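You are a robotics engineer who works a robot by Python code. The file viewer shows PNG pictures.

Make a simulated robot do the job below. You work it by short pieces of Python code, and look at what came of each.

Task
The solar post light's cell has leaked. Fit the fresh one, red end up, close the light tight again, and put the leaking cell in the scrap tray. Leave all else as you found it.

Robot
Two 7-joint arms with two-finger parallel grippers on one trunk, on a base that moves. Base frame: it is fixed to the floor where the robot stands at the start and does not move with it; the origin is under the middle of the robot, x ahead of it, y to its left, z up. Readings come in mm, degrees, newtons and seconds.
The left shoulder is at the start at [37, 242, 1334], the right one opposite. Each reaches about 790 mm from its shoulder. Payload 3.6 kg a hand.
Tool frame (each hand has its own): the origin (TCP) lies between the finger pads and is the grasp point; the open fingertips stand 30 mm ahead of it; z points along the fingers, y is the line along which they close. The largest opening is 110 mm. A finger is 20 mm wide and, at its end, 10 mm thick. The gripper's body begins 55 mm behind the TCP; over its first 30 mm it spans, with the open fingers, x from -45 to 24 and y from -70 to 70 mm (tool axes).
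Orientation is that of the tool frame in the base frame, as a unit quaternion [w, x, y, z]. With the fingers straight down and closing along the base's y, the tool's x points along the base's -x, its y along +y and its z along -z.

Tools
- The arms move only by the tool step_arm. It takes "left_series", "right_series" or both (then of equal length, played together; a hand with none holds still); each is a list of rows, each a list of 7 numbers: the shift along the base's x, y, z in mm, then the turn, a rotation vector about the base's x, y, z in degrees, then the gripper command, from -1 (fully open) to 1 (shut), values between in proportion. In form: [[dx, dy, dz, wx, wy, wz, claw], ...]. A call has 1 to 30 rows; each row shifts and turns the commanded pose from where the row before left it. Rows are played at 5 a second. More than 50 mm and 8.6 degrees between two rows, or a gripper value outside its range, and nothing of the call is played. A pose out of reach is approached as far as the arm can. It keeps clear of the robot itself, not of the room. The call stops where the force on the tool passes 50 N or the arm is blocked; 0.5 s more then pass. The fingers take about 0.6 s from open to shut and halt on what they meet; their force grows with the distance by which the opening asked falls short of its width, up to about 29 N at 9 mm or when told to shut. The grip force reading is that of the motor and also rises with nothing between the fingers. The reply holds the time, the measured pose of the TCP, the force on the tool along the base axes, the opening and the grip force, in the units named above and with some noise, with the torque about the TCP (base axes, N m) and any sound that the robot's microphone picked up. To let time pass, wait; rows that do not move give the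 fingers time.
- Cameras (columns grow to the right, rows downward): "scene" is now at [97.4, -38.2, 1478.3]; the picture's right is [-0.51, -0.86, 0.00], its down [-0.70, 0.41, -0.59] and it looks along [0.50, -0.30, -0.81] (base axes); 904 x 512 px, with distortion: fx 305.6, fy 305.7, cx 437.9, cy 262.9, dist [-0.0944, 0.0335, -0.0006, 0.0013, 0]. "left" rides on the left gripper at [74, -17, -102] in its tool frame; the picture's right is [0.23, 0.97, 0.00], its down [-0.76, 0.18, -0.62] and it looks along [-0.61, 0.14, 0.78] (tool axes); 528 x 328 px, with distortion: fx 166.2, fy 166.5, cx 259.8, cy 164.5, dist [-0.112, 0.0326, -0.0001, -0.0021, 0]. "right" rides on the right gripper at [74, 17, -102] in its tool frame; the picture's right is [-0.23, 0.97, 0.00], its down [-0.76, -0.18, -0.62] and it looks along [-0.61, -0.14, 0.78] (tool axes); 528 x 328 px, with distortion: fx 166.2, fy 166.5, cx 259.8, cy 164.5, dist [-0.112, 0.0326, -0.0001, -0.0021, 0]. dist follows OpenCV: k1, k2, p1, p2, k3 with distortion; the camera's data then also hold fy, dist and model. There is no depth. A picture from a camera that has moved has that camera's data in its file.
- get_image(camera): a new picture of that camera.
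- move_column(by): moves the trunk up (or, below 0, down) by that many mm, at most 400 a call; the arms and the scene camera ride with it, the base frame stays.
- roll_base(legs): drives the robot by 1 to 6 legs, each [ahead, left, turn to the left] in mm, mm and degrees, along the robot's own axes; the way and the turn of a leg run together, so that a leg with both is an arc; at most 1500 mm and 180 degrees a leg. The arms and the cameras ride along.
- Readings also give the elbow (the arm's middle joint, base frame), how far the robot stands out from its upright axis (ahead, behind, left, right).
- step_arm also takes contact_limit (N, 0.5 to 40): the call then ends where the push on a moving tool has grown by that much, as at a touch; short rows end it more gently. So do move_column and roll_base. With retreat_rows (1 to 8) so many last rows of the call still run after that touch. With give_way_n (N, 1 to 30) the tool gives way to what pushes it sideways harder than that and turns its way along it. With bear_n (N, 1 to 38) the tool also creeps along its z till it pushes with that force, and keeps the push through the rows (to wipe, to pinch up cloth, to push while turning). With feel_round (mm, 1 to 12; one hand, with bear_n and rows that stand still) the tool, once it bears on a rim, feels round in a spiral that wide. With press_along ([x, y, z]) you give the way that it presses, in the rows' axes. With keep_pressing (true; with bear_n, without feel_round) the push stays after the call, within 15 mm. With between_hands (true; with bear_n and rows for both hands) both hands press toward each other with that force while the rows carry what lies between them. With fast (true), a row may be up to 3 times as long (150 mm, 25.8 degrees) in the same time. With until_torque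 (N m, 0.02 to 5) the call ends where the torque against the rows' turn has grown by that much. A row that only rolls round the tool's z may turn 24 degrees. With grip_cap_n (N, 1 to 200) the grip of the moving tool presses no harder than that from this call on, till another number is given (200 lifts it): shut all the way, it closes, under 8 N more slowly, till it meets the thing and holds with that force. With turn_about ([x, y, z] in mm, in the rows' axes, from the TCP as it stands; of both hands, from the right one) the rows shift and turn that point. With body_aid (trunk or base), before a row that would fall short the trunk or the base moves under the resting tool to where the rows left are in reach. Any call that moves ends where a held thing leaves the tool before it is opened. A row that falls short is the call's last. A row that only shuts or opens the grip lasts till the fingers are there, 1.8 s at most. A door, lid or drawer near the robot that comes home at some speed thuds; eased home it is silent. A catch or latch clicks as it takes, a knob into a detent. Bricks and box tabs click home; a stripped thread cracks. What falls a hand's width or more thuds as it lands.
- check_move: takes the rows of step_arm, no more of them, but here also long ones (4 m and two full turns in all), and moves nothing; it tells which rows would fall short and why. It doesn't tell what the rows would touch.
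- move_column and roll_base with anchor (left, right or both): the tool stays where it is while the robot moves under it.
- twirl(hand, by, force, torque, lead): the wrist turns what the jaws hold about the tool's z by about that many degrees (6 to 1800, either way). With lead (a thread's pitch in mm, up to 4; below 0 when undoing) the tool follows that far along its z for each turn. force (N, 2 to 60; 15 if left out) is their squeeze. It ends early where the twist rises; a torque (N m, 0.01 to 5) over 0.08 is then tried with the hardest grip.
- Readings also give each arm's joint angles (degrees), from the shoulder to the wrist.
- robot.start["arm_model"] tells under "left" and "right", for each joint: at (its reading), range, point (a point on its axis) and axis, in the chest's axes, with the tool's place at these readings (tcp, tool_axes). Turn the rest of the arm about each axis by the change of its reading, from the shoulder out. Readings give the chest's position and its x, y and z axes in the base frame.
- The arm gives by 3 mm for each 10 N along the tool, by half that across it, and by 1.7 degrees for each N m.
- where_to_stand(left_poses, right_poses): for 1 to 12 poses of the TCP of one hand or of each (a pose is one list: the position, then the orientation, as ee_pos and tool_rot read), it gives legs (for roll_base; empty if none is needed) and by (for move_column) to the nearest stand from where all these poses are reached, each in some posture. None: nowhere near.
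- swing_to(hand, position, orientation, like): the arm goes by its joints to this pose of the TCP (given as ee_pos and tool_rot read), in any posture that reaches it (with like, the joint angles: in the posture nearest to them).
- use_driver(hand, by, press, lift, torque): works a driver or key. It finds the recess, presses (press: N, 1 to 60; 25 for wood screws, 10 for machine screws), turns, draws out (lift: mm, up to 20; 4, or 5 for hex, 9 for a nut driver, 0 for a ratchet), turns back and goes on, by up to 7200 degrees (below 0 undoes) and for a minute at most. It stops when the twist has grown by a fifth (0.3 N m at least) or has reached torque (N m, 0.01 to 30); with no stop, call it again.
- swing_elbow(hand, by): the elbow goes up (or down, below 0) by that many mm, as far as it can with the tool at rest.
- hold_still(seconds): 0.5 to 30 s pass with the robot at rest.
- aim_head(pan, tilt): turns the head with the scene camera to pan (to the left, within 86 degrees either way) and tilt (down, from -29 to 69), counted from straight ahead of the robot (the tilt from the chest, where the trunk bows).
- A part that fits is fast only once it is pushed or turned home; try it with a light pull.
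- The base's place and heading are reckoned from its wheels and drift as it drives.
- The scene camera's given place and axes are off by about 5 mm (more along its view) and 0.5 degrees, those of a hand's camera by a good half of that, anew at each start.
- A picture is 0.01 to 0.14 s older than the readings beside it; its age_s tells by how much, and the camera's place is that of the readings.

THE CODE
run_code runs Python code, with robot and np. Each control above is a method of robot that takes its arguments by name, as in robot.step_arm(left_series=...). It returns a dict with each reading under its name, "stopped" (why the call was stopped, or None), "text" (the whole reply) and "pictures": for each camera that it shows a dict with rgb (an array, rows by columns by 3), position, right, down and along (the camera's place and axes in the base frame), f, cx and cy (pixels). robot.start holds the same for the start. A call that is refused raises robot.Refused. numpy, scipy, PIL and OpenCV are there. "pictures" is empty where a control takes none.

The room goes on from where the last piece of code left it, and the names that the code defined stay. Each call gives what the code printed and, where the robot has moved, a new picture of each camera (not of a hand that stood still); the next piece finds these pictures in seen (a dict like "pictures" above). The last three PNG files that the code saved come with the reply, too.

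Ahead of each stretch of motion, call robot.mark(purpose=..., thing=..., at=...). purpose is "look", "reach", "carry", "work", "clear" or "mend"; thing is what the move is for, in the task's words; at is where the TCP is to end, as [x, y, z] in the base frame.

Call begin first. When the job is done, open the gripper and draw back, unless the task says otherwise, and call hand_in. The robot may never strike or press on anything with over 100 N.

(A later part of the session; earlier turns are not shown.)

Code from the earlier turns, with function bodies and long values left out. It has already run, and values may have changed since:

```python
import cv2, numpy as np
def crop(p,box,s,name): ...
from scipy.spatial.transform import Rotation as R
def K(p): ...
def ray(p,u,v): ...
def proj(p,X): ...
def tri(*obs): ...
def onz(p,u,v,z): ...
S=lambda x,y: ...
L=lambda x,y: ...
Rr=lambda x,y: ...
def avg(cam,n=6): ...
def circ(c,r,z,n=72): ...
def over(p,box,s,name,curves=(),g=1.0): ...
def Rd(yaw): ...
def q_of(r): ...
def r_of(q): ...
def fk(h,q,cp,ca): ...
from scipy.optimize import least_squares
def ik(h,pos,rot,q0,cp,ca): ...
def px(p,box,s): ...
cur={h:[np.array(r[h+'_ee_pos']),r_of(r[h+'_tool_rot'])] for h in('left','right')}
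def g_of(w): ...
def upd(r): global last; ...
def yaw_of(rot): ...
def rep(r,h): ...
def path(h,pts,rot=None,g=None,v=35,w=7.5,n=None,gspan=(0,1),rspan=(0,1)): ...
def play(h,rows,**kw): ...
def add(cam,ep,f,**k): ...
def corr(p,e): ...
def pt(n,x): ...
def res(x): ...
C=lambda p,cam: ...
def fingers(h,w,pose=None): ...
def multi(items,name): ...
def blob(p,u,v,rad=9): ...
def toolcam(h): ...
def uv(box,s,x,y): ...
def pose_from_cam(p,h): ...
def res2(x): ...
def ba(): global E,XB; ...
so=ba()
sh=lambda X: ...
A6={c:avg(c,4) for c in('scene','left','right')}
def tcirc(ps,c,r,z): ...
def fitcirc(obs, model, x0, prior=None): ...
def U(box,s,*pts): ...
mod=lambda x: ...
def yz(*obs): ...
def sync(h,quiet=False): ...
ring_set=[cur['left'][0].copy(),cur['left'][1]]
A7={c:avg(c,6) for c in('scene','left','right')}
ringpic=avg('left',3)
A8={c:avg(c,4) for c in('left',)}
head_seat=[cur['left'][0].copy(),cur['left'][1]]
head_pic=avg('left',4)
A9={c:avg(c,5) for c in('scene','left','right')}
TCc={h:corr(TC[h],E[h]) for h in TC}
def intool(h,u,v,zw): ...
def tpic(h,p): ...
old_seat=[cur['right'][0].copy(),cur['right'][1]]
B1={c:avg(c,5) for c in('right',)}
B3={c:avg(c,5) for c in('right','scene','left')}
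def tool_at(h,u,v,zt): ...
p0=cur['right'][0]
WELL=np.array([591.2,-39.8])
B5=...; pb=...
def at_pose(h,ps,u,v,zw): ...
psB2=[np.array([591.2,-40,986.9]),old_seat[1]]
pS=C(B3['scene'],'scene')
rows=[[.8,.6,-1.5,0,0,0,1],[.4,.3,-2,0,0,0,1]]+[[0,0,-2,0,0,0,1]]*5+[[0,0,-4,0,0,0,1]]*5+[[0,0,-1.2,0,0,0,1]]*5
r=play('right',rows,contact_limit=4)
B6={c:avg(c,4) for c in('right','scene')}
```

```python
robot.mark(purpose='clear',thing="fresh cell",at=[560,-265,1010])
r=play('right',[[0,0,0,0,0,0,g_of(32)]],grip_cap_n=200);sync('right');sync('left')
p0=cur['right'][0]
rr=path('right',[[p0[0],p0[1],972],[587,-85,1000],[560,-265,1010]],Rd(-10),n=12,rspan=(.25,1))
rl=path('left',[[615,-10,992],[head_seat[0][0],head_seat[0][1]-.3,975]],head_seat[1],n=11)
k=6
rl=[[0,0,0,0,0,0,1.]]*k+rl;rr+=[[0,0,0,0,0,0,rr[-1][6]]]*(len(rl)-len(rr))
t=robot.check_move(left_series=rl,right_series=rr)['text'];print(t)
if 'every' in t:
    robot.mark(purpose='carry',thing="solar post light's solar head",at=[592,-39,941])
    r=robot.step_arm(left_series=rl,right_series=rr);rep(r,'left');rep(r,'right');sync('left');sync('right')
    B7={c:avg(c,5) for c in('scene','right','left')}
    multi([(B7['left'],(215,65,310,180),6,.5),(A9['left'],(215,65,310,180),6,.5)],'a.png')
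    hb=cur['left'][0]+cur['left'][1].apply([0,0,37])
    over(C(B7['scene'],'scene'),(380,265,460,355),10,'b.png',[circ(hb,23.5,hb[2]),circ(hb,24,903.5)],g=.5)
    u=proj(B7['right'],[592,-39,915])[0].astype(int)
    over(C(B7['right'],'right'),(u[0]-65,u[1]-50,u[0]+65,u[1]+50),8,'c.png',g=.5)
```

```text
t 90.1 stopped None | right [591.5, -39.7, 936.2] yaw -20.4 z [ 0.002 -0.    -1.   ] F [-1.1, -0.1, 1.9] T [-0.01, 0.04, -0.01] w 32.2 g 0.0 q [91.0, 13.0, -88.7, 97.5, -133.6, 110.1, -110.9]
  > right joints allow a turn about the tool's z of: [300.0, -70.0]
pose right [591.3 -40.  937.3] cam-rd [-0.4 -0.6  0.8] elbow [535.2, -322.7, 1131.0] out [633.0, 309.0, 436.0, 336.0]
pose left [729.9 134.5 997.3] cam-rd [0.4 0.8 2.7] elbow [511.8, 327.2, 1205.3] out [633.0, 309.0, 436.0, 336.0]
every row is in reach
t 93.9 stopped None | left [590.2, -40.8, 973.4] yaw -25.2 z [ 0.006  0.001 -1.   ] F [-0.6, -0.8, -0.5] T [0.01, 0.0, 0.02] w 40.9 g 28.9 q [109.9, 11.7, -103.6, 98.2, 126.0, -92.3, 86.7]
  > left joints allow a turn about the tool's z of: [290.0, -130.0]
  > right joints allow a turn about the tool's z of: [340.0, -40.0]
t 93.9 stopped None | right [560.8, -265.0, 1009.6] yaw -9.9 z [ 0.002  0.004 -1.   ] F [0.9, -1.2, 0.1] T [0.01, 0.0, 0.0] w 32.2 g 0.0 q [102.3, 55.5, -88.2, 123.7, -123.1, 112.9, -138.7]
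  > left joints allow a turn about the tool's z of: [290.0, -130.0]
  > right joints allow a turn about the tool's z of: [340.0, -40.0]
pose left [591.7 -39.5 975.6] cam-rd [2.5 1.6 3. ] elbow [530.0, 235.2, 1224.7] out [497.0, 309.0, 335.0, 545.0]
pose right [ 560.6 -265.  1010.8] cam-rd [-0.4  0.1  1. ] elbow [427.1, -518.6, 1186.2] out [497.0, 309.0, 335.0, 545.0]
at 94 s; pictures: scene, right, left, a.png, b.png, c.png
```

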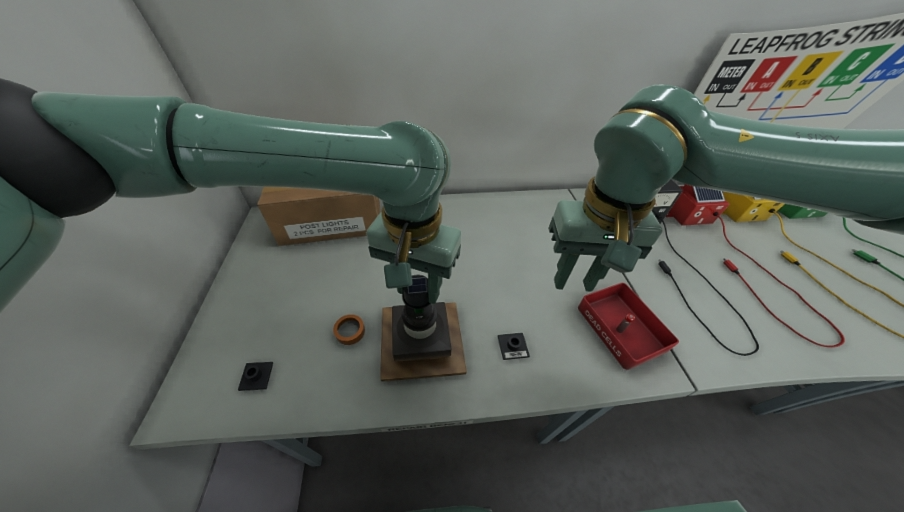

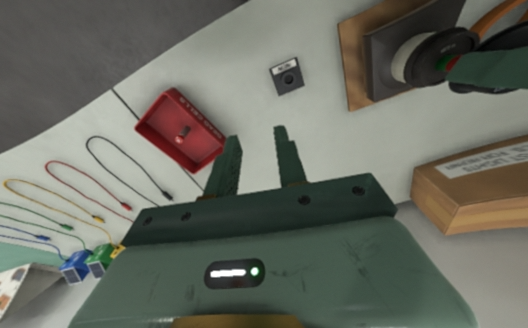

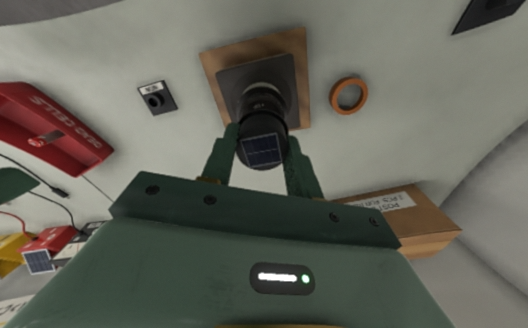

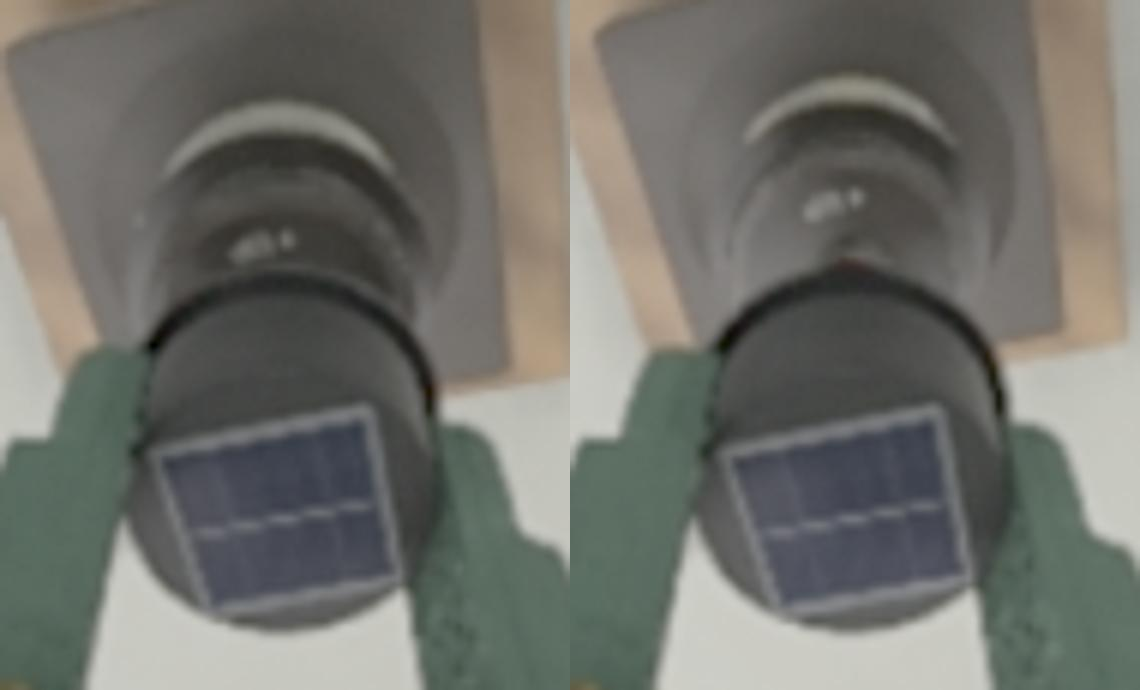

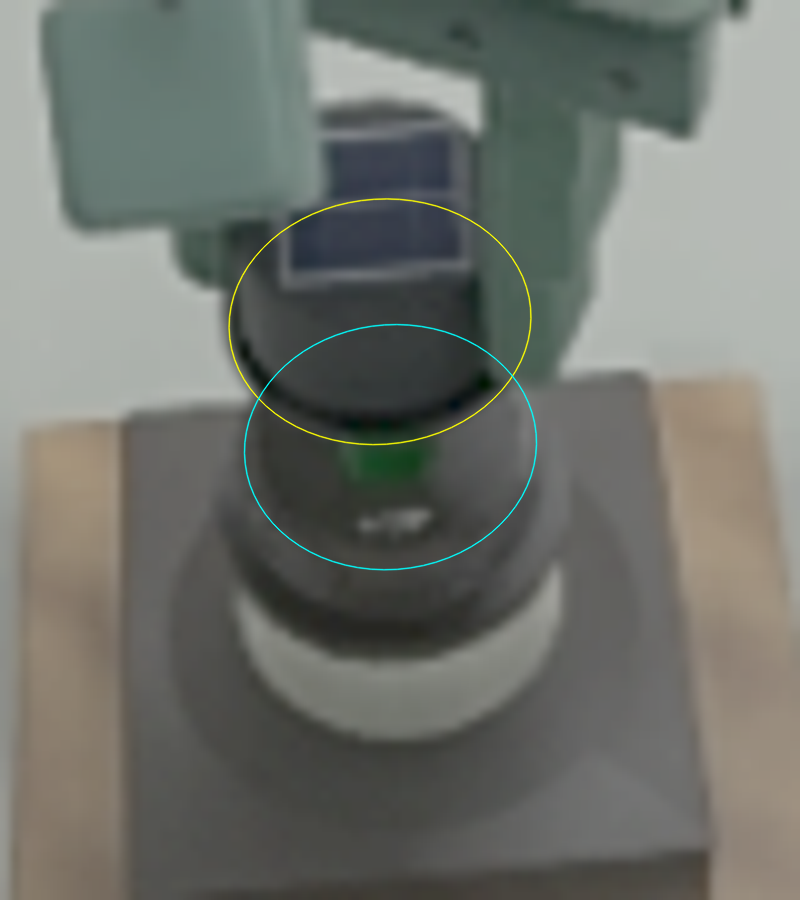

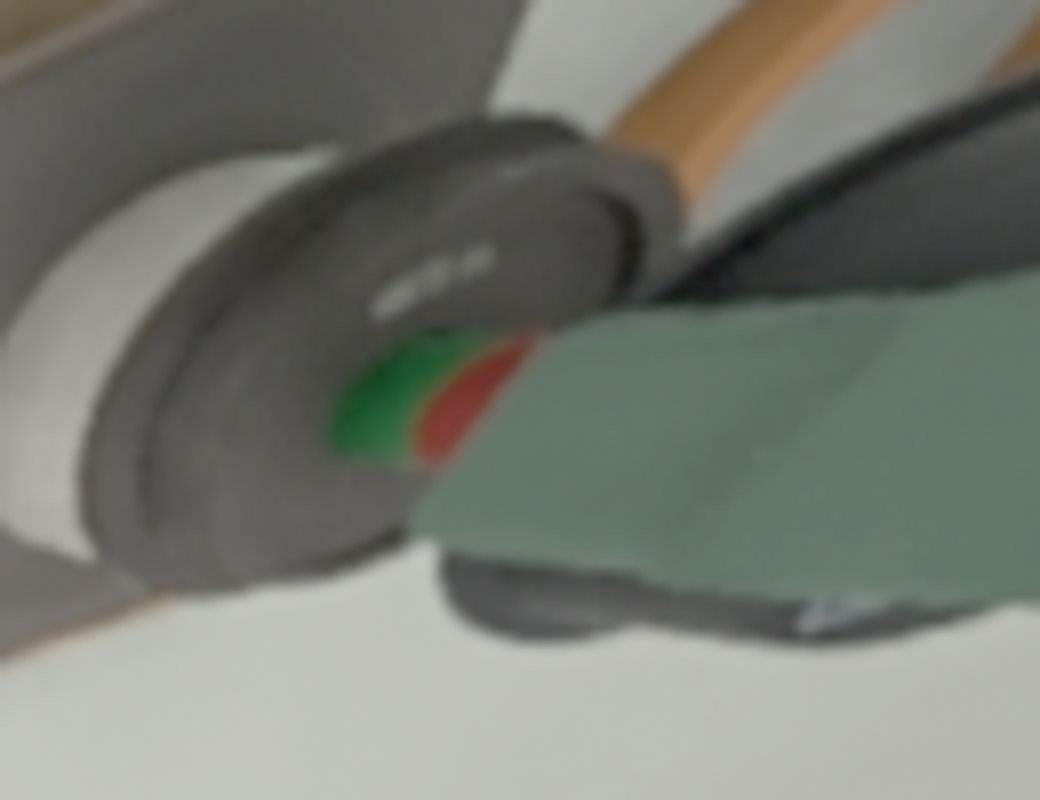

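```python
def rect(h,p,ps,z,c=(592,-39),half=90,res=.5):
    g=np.arange(-half,half,res);Xg,Yg=np.meshgrid(c[0]+g,c[1]+g)
    W=np.stack([Xg.ravel(),Yg.ravel(),np.full(Xg.size,z)],1)
    q=proj(TCc[h],ps[1].inv().apply(W-ps[0])).reshape(*Xg.shape,2).astype(np.float32)
    return cv2.remap(p['rgb'],q[...,0],q[...,1],cv2.INTER_CUBIC)
def shift(h,pa,psa,pb_,psb,z=805):
    f=lambda im:cv2.GaussianBlur((im[...,2].astype(np.float32)),(0,0),1.5)
    a=rect(h,pa,psa,z);b=rect(h,pb_,psb,z)
    g=np.arange(-90,90,.5);Xg,Yg=np.meshgrid(g,g);m=((np.maximum(abs(Xg),abs(Yg))>68)&(np.maximum(abs(Xg),abs(Yg))<82)&(Xg<20)).astype(np.uint8)
    cc,W=cv2.findTransformECC(f(a),f(b),np.eye(2,3,dtype=np.float32),cv2.MOTION_TRANSLATION,(3,100,1e-6),m,1)
    return W[:,2]*.5,cc
d,cc=shift('left',head_pic,head_seat,B7['left'],cur['left']);print('board appears shifted',d,cc,'=> true xy',cur['left'][0][:2]-d,'seat',head_seat[0])
ps9=[np.array([592.5,-39,999.9]),head_seat[1]]
d9,cc=shift('left',head_pic,head_seat,A9['left'],ps9);print(ps9[0][:2]-d9,cc)
print(at_pose('left',ps9,*uv((215,65),6,286,198),901)[:2]-d9,intool('left',*uv((215,65),6,287,240),901)[:2]-d)
```

```text
board appears shifted [ 0.81225985 -0.8143778 ] 0.991425929767238 => true xy [590.90842874 -38.72609934] seat [591.98871183 -38.54418202 941.14716966]
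[591.19621825 -38.63137794] 0.991909995387324
[576.22572811 -33.77003904] [576.1505319  -33.83343741]
at 94 s; pictures: none, as the robot has not moved
```

```python
rows=[[.5,.1,-3,0,0,0,1],[.3,0,-4,0,0,0,1]]+[[0,0,-4,0,0,0,1]]*5+[[0,0,-2,0,0,0,1]]+[[0,0,-1.1,0,0,0,1]]*9
r=play('left',rows,contact_limit=6);sync('left')
B8={c:avg(c,5) for c in('scene','right','left')}
d,cc=shift('left',head_pic,head_seat,B8['left'],cur['left']);print(cur['left'][0][:2]-d,cc)
multi([(B8['left'],(215,65,310,180),6,.5),(head_pic,(215,65,310,180),6,.5)],'a.png')
over(C(B8['right'],'right'),(u[0]-65,u[1]-50,u[0]+65,u[1]+50),8,'c.png',g=.5)
```

```text
t 97.5 stopped stopped in row 15 (left hand): the force on the tool changed by as much as was asked; the commanded pose now lies on the row's line, as far along as the tool got | left [593.4, -40.2, 941.5] yaw -25.2 z [ 0.008 -0.002 -1.   ] F [-0.5, 0.2, 2.8] T [-0.03, 0.02, -0.01] w 40.9 g 28.9 q [106.0, 11.2, -105.2, 97.4, 121.2, -89.8, 86.0]
  > left joints allow a turn about the tool's z of: [290.0, -130.0]
  > stopped in row 15 (left hand): the force on the tool changed by as much as was asked; the commanded pose now lies on the row's line, as far along as the tool got
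pose left [594.1 -39.2 943.7] cam-rd [0.9 1.2 3. ] elbow [533.3, 233.4, 1204.7] out [498.0, 309.0, 334.0, 545.0]
[591.83568665 -38.68858084] 0.9963262670564383
at 97 s; pictures: scene, left, a.png, c.png
```

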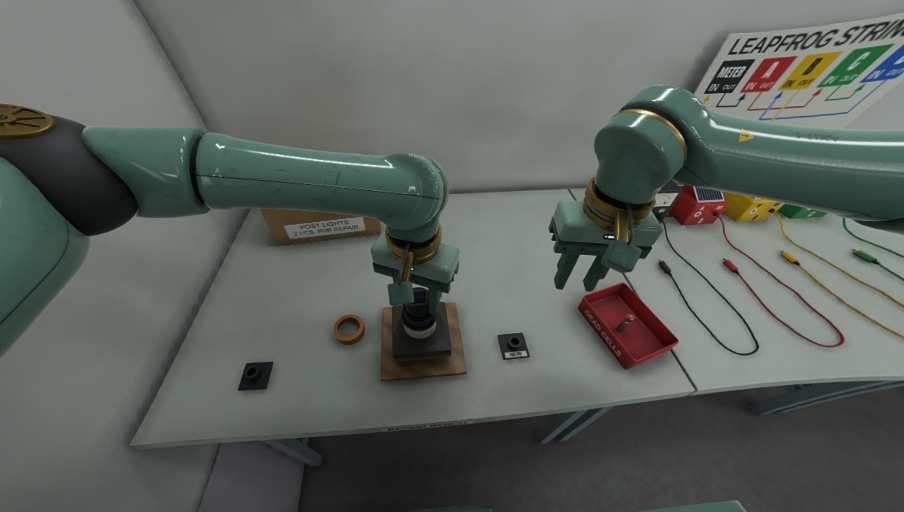

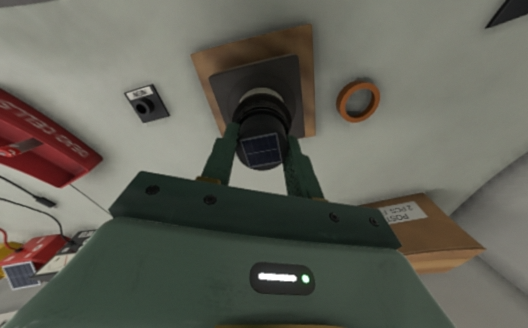

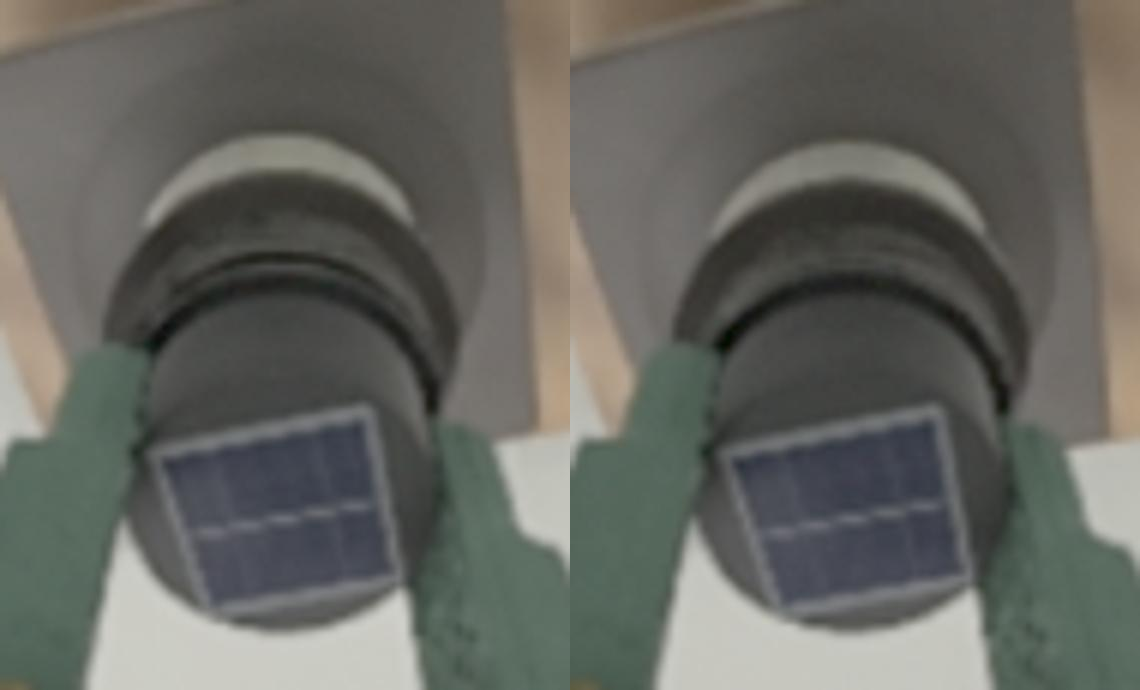

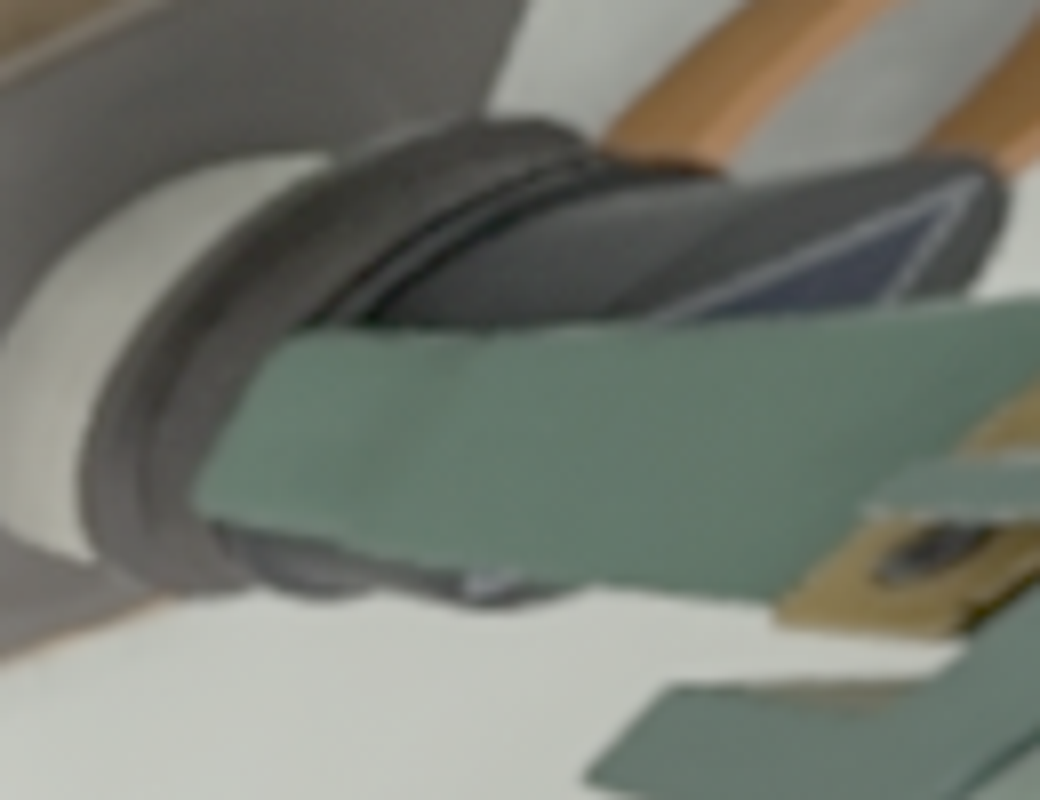

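```python
def loc_shift(a,b,box):
    f=lambda im:cv2.GaussianBlur(np.log(im['rgb'].astype(np.float32).mean(2)+8),(0,0),.7)
    m=np.zeros(a['rgb'].shape[:2],np.uint8);m[box[1]:box[3],box[0]:box[2]]=1
    cc,W=cv2.findTransformECC(f(a),f(b),np.eye(2,3,dtype=np.float32),cv2.MOTION_TRANSLATION,(3,100,1e-7),m,1)
    return W[:,2],cc
feats=[((238,84,286,100),872),((185,47,203,65),805),((303,18,321,36),805),((202,64,218,80),845),((290,50,306,64),845),((332,76,386,128),815),((120,80,172,125),808),((298,126,322,142),805),((380,195,440,232),850),((480,0,528,35),803),((60,140,108,192),830)]
o=[]
for box,z in feats:
    d,cc=loc_shift(head_pic,B8['left'],box);c0=np.array([(box[0]+box[2])/2,(box[1]+box[3])/2])
    o.append((at_pose('left',head_seat,*c0,z),c0+d));print(box,d.round(2),round(cc,3))
def f(x):
    rt=R.from_rotvec(np.radians(x[3:]))*head_seat[1];p=head_seat[0]+x[:3]
    return np.concatenate([proj(TCc['left'],rt.inv().apply(X-p))[0]-q for X,q in o])
so=least_squares(f,np.zeros(6),loss='soft_l1',f_scale=.2);print(so.x.round(2),np.abs(so.fun).mean())
print('offset at the seat',so.x[:3]+np.cross(np.radians(so.x[3:]),[0,0,-38]))
```

```text
(238, 84, 286, 100) [ 0.29 -1.27] 0.99
Traceback (most recent call last):
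  File "code41", line 10, in <module>
    d,cc=loc_shift(head_pic,B8['left'],box);c0=np.array([(box[0]+box[2])/2,(box[1]+box[3])/2])
         ~~~~~~~~~^^^^^^^^^^^^^^^^^^^^^^^^^
  File "code41", line 5, in loc_shift
    cc,W=cv2.findTransformECC(f(a),f(b),np.eye(2,3,dtype=np.float32),cv2.MOTION_TRANSLATION,(3,100,1e-7),m,1)
         ~~~~~~~~~~~~~~~~~~~~^^^^^^^^^^^^^^^^^^^^^^^^^^^^^^^^^^^^^^^^^^^^^^^^^^^^^^^^^^^^^^^^^^^^^^^^^^^^^^^^
cv2.error: OpenCV(4.12.0) /io/opencv/modules/video/src/ecc.cpp:589: error: (-7:Iterations do not converge) The algorithm stopped before its convergence. The correlation is going to be minimized. Images may be uncorrelated or non-overlapped in function 'findTransformECC'
at 97 s; pictures: none, as the robot has not moved
```

```python
def loc_shift(a,b,box,s=8,m=4):
    def f(im):
        g=np.pad(np.log(im['rgb'].astype(np.float32).mean(2)+8),m,mode='edge')[box[1]:box[3]+2*m,box[0]:box[2]+2*m]
        return cv2.resize(cv2.GaussianBlur(g,(0,0),.6),None,fx=s,fy=s,interpolation=cv2.INTER_CUBIC)
    M=cv2.matchTemplate(f(b),f(a)[m*s:-m*s,m*s:-m*s],cv2.TM_CCOEFF_NORMED);_,cc,_,l=cv2.minMaxLoc(M)
    return np.array(l)/s-m,cc
def relpose(pic,verbose=False):
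    o=[]
    for box,z in feats:
        d,cc=loc_shift(head_pic,pic,box);c0=np.array([(box[0]+box[2])/2,(box[1]+box[3])/2])
        o.append((at_pose('left',head_seat,*c0,z),c0+d))
        if verbose:print(box,d.round(2),round(cc,3))
    def f(x):
        rt=R.from_rotvec(np.radians(x[3:]))*head_seat[1];p=head_seat[0]+x[:3]
        return np.concatenate([proj(TCc['left'],rt.inv().apply(X-p))[0]-q for X,q in o])
    so=least_squares(f,np.zeros(6),loss='soft_l1',f_scale=.2);print(so.x.round(2),np.abs(so.fun).mean())
    d=so.x[:3]+np.cross(np.radians(so.x[3:]),[0,0,-38]);print('offset at the seat',d.round(2));return d
d=relpose(B8['left'],True)
print(loc_shift(head_pic,B8['left'],(238,128,286,170)))
relpose(A8['left'])
```

```text
(238, 84, 286, 100) [ 0.12 -1.38] 0.99
(185, 47, 203, 65) [ 0.62 -1.12] 0.989
(303, 18, 321, 36) [-0.25 -0.5 ] 0.994
(202, 64, 218, 80) [ 0.75 -1.5 ] 0.999
(290, 50, 306, 64) [ 0.12 -0.75] 0.996
(332, 76, 386, 128) [-0.5  -1.25] 0.997
(120, 80, 172, 125) [ 0.88 -1.12] 0.999
(298, 126, 322, 142) [-0.25 -1.12] 0.998
(380, 195, 440, 232) [-0.62 -1.12] 0.997
(480, 0, 528, 35) [-2.   -0.75] 0.999
(60, 140, 108, 192) [ 1.   -1.12] 0.999
[ 0.6  -0.37  2.43 -0.01 -0.07  0.  ] 0.11849228137950392
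offset at the seat [ 0.65 -0.38  2.43]
(array([0., 0.]), 0.9988142848014832)
[ 0.11  0.27  0.2   0.01  0.44 -0.02] 0.296039413540276
offset at the seat [-0.18  0.28  0.2 ]
at 97 s; pictures: none, as the robot has not moved
```

```python
robot.mark(purpose='work',thing="solar post light's solar head (seat it)",at=[592,-38.5,941])
rows=[[-.45,.25,.4,0,0,0,1],[-.35,.2,0,0,0,0,1]]+[[0,0,-.8,0,0,0,1]]*6
r=play('left',rows,contact_limit=6);sync('left')
B9={c:avg(c,5) for c in('right','left')}
d=relpose(B9['left'])
multi([(B9['left'],(215,65,310,180),6,.5),(head_pic,(215,65,310,180),6,.5)],'a.png')
over(C(B9['right'],'right'),(u[0]-65,u[1]-50,u[0]+65,u[1]+50),8,'c.png',g=.5)
```

```text
t 99.3 stopped stopped in row 7 (left hand): the force on the tool changed by as much as was asked; the commanded pose now lies on the row's line, as far along as the tool got | left [591.5, -39.4, 942.2] yaw -25.2 z [ 0.008  0.    -1.   ] F [1.1, 0.4, 0.9] T [0.04, -0.1, -0.02] w 40.9 g 28.5 q [106.2, 11.4, -105.3, 97.8, 121.0, -89.8, 86.3]
  > left joints allow a turn about the tool's z of: [290.0, -130.0]
  > stopped in row 7 (left hand): the force on the tool changed by as much as was asked; the commanded pose now lies on the row's line, as far along as the tool got
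pose left [592.5 -38.6 943.3] cam-rd [1.5 0.8 0.9] elbow [535.7, 239.5, 1202.1] out [497.0, 309.0, 335.0, 545.0]
[-0.31  0.71  2.19  0.01 -0.16 -0.07] 0.11889914811374845
offset at the seat [-0.2   0.71  2.19]
at 99 s; pictures: scene, a.png, c.png
```

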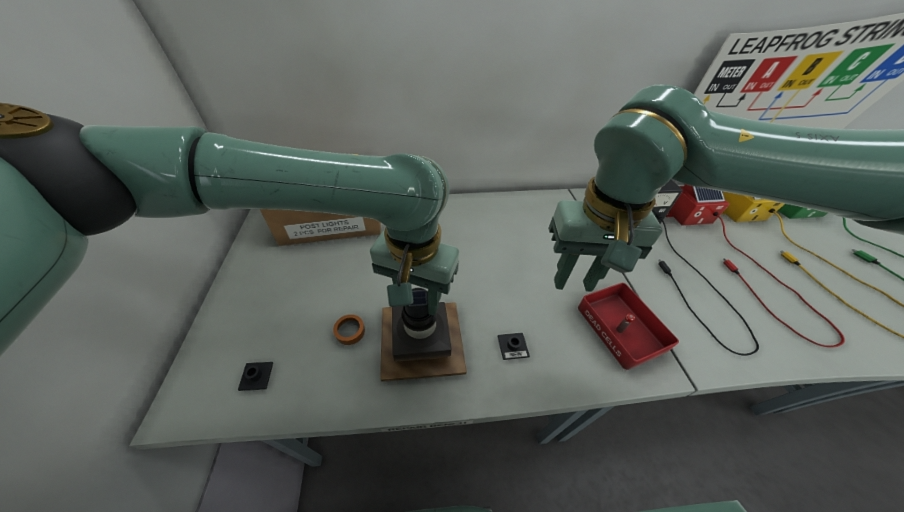

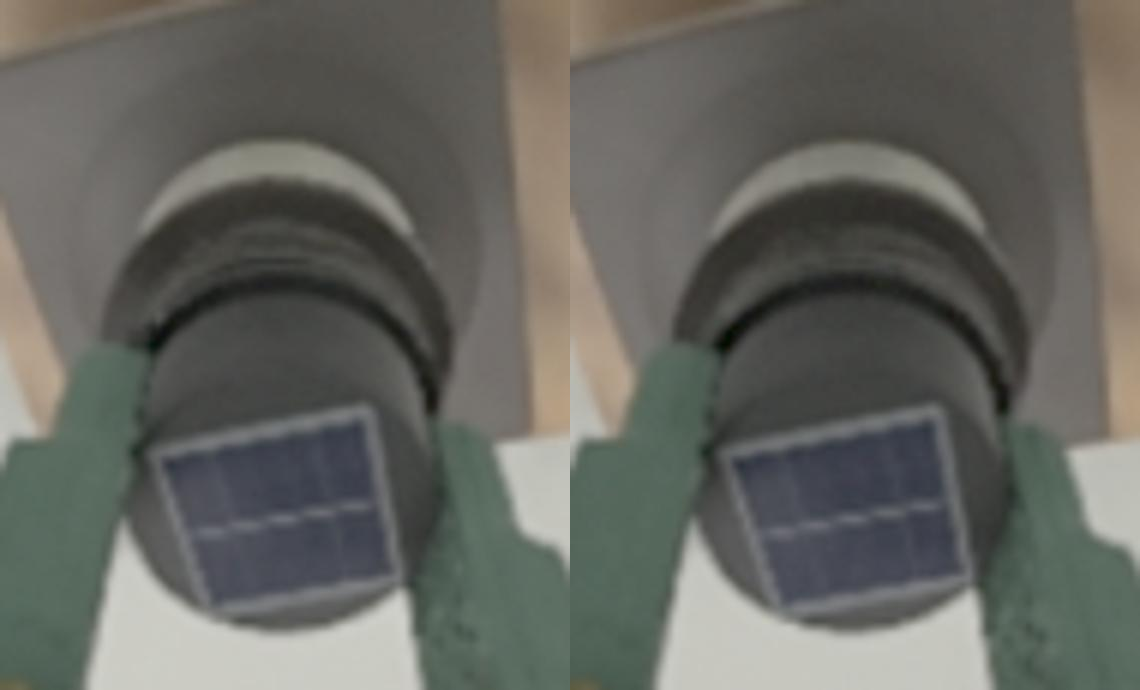

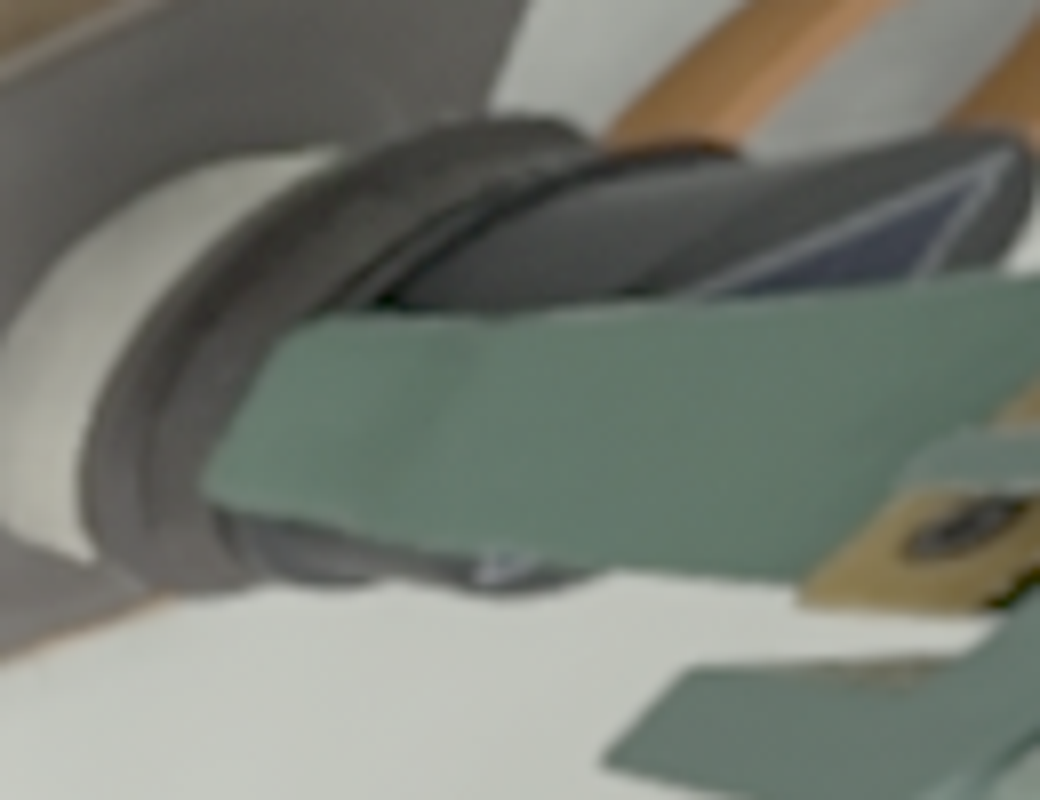

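```python
r=play('left',[[0,0,0,0,0,0,1]]*3,bear_n=10,feel_round=2);sync('left')
B9={c:avg(c,5) for c in('right','left')}
d=relpose(B9['left']);print(loc_shift(head_pic,B9['left'],(238,128,286,170)))
multi([(B9['left'],(215,65,310,180),6,.5),(head_pic,(215,65,310,180),6,.5)],'a.png')
over(C(B9['right'],'right'),(u[0]-65,u[1]-50,u[0]+65,u[1]+50),8,'c.png',g=.5)
```

```text
t 116.4 stopped None | left [590.1, -37.9, 938.8] yaw -25.9 z [ 0.015 -0.007 -1.   ] F [4.4, -4.0, 8.2] T [-0.03, -0.04, 0.11] w 40.9 g 29.3 q [106.1, 11.7, -105.7, 98.6, 120.1, -88.6, 85.5]
  > left joints allow a turn about the tool's z of: [290.0, -130.0]
  > the left tool went since the first touch: [-1.1, 0.1, 0.1]
pose left [590.3 -37.6 940.4] cam-rd [-0.2 -0.3  1.7] elbow [534.9, 237.9, 1200.5] out [495.0, 309.0, 336.0, 546.0]
[-1.48 -0.24 -0.17 -0.11 -0.17 -0.59] 0.33744481458998554
offset at the seat [-1.36 -0.32 -0.17]
(array([0., 0.]), 0.997761607170105)
at 116 s; pictures: scene, a.png, c.png
```

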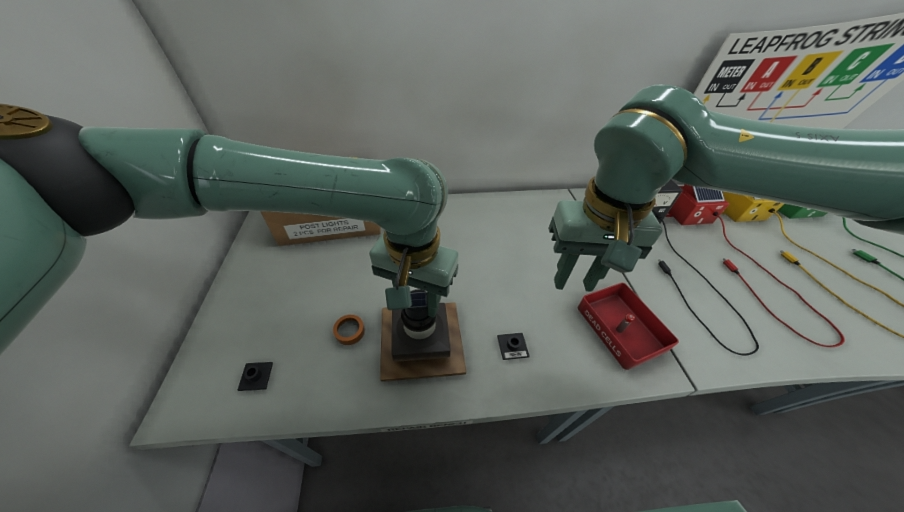

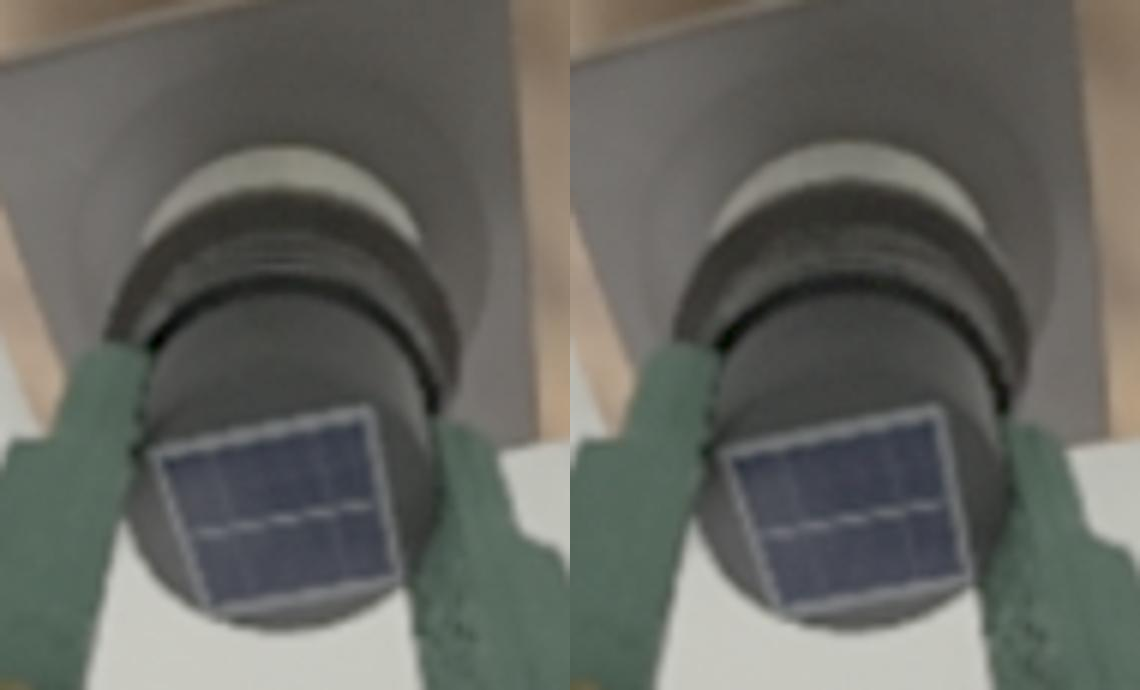

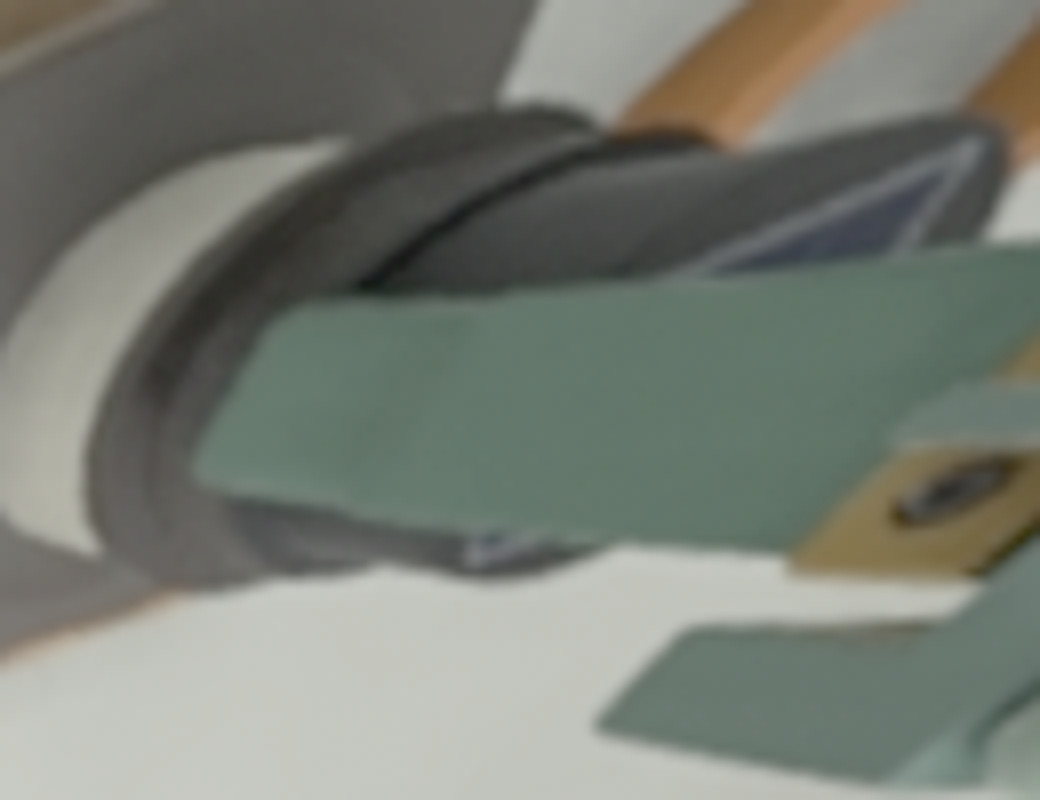

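```python
robot.mark(purpose='clear',thing="solar post light's solar head",at=[591,-38,942])
r=play('left',[[1.0,-.9,1.0,0,0,0,1],[0,0,0,0,0,0,g_of(72)]]);sync('left')
C0={c:avg(c,6) for c in('scene','right','left')}
d=relpose(C0['left'],True)
print('head vs before',loc_shift(A8['left'],C0['left'],(238,128,286,170)),'body',loc_shift(A8['left'],C0['left'],(238,84,286,100)))
for n,b in(('board L',(376,360,400,386)),('board R',(450,355,472,380)),('stand',(495,328,535,363)),('ring',(328,310,370,350))):print(n,loc_shift(B7['scene'],C0['scene'],b))
multi([(C0['left'],(215,65,310,180),6,.5),(A8['left'],(215,65,310,180),6,.5)],'a.png')
over(C(C0['right'],'right'),(u[0]-65,u[1]-50,u[0]+65,u[1]+50),8,'c.png',g=.5)
multi([(ringpic,(200,95,325,195),5,.6),(A6['left'],(200,95,325,195),5,.6)],'b.png')
```

```text
t 117.1 stopped None | left [590.8, -37.8, 936.9] yaw -25.1 z [ 0.006  0.001 -1.   ] F [0.7, 0.6, -0.3] T [0.01, -0.02, 0.02] w 71.9 g 0.0 q [106.0, 11.4, -106.1, 98.1, 120.4, -88.7, 86.1]
  > left joints allow a turn about the tool's z of: [290.0, -130.0]
pose left [591.4 -36.8 938.5] cam-rd [0.6 1.1 1.7] elbow [533.4, 238.2, 1202.1] out [496.0, 309.0, 335.0, 545.0]
(238, 84, 286, 100) [-1.62  2.5 ] 0.99
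(185, 47, 203, 65) [-1.75  2.25] 0.987
(303, 18, 321, 36) [-0.88  2.38] 0.994
(202, 64, 218, 80) [-1.62  1.25] 0.997
(290, 50, 306, 64) [-0.25  2.5 ] 0.994
(332, 76, 386, 128) [-0.5   2.12] 0.995
(120, 80, 172, 125) [-1.5   2.38] 0.998
(298, 126, 322, 142) [-1.62 -4.  ] 0.823
(380, 195, 440, 232) [0.5 1.5] 0.986
(480, 0, 528, 35) [-1.    2.88] 0.998
(60, 140, 108, 192) [-1.5   2.12] 0.998
[-1.36  1.68 -2.97  0.06  0.18 -0.02] 0.5400939379195371
offset at the seat [-1.47  1.72 -2.97]
head vs before (array([-2.,  4.]), 0.9847992658615112) body (array([-1.375,  2.125]), 0.9878981113433838)
board L (array([ 0.   , -0.125]), 0.9918928146362305)
board R (array([0., 0.]), 0.9965752959251404)
stand (array([0., 0.]), 0.9994223713874817)
ring (array([-0.125,  0.   ]), 0.998974621295929)
at 117 s; pictures: scene, left, a.png, c.png, b.png
```

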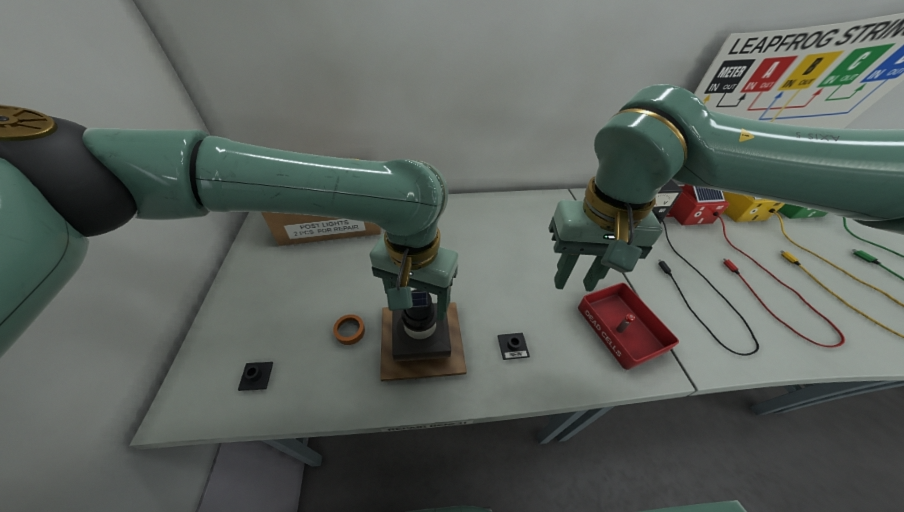

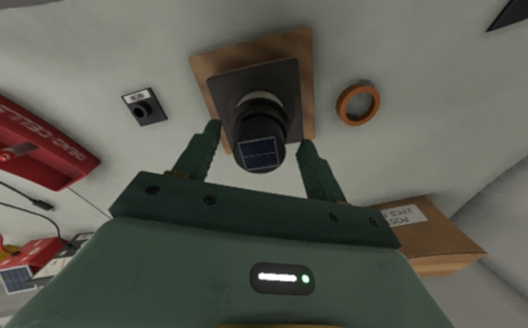

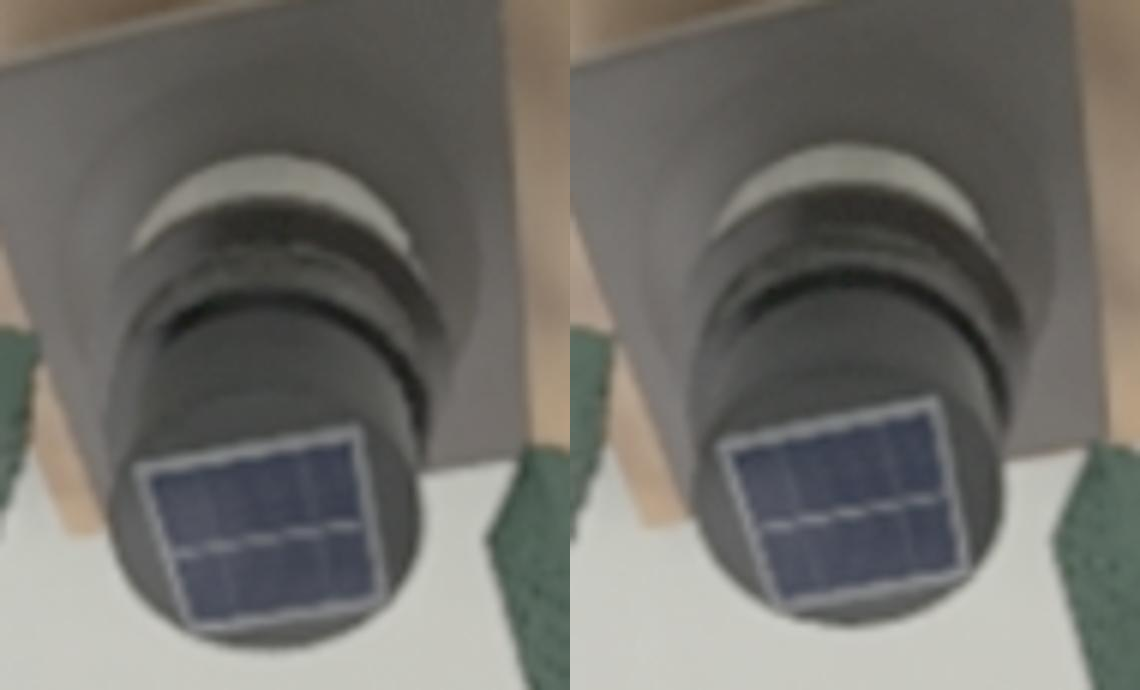

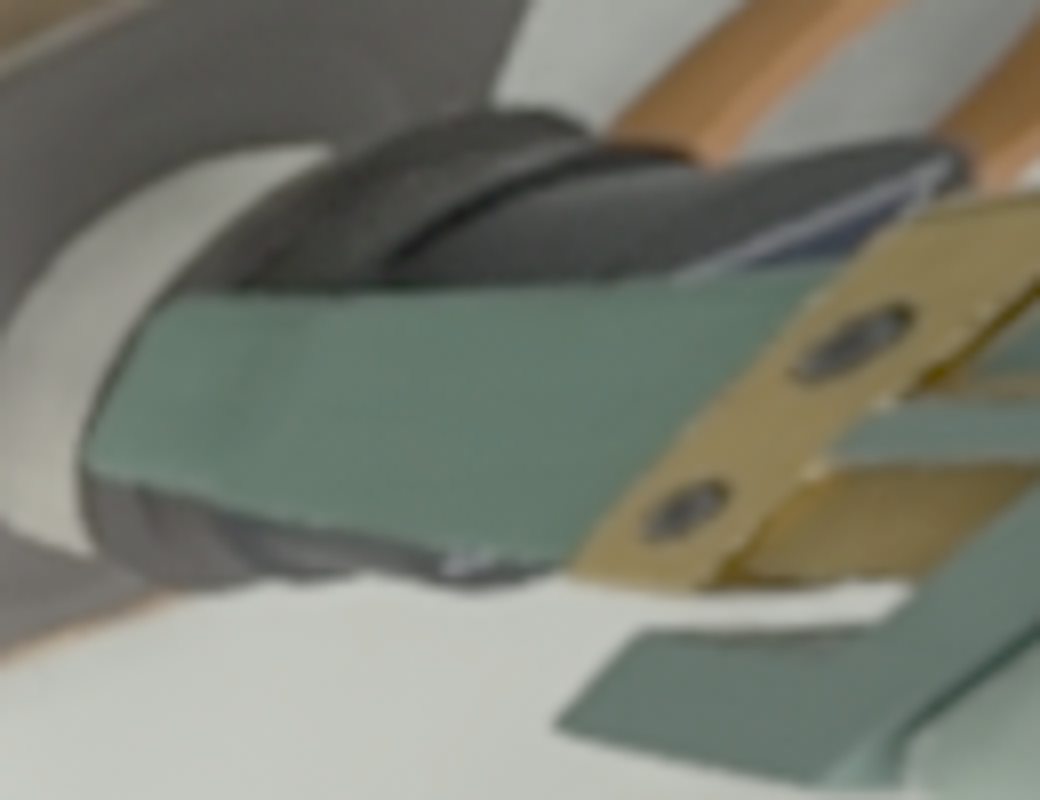

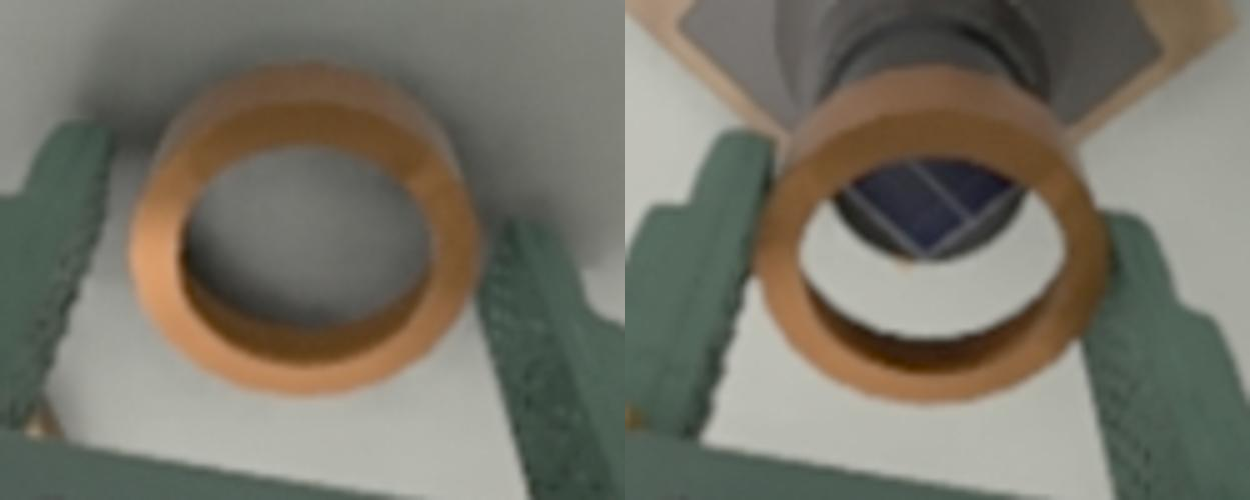

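```python
I=[np.zeros(3),R.identity()]
def ringfit(pts0,pts1,pts2,box,s,z=None):
    p=TCc['left'];obs=[(p,0,U(box,s,*pts0)),(p,1,U(box,s,*pts1)),(p,2,U(box,s,*pts2))]
    mod=lambda x:[circ(x[:2],x[3],x[2]),circ(x[:2],x[4],x[2]),circ(x[:2],x[3],x[5])]
    x,e=fitcirc(obs,mod,[0,0,13,29,22,31],lambda x:[(x[3]-29)*5]);print(x.round(2),e);return x
x=ringfit([(305,101),(128,255),(482,255),(305,396),(170,340),(440,340)],[(305,145),(178,250),(433,250),(305,366)],[(305,60)],(200,95),5)
rp=np.array([619.5,100.1,831.7])+ring_set[1].apply([x[0],x[1]-.7,0]);print(rp)
p0=cur['left'][0]
robot.mark(purpose='reach',thing="solar post light's retaining ring",at=[float(rp[0]),float(rp[1]),833])
rows=path('left',[[p0[0],p0[1]-1,970],[603,15,983],[616,82,950],[rp[0],rp[1],890],[rp[0],rp[1],833]],Rd(-25),n=15)
r=play('left',rows);sync('left')
C1={c:avg(c,6) for c in('scene','right','left')}
multi([(ringpic,(200,95,325,195),5,.6),(C1['left'],(200,95,325,195),5,.6)],'b.png')
multi([(A7['scene'],(395,283,445,345),12,.45),(C1['scene'],(395,283,445,345),12,.45)],'a.png')
over(C(C1['right'],'right'),(u[0]-65,u[1]-50,u[0]+65,u[1]+50),8,'c.png',g=.5)
print(loc_shift(A7['scene'],C1['scene'],(404,286,434,312)),loc_shift(A7['scene'],C1['scene'],(385,322,470,385)),loc_shift(ringpic,C1['left'],(228,104,292,178)))
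```

```text
[-0.69 -0.19 15.34 29.   21.43 32.09] 0.31224864941929825
[619.75252368  99.00038751 831.69807606]
t 120.4 stopped None | left [618.6, 98.4, 832.0] yaw -25.0 z [ 0.004  0.001 -1.   ] F [0.1, 0.2, -0.2] T [-0.01, -0.03, 0.02] w 71.9 g 0.0 q [92.4, 31.2, -109.0, 99.4, 103.1, -81.6, 69.3]
  > left joints allow a turn about the tool's z of: [240.0, -110.0]
pose left [619.   98.9 832.9] cam-rd [0.4 0.  0.4] elbow [503.6, 338.4, 1129.0] out [522.0, 309.0, 451.0, 545.0]
(array([0.25, 0.25]), 0.9966812133789062) (array([0.  , 0.25]), 0.9948975443840027) (array([ 1.375, -0.875]), 0.99346923828125)
at 120 s; pictures: scene, left, b.png, a.png, c.png
```

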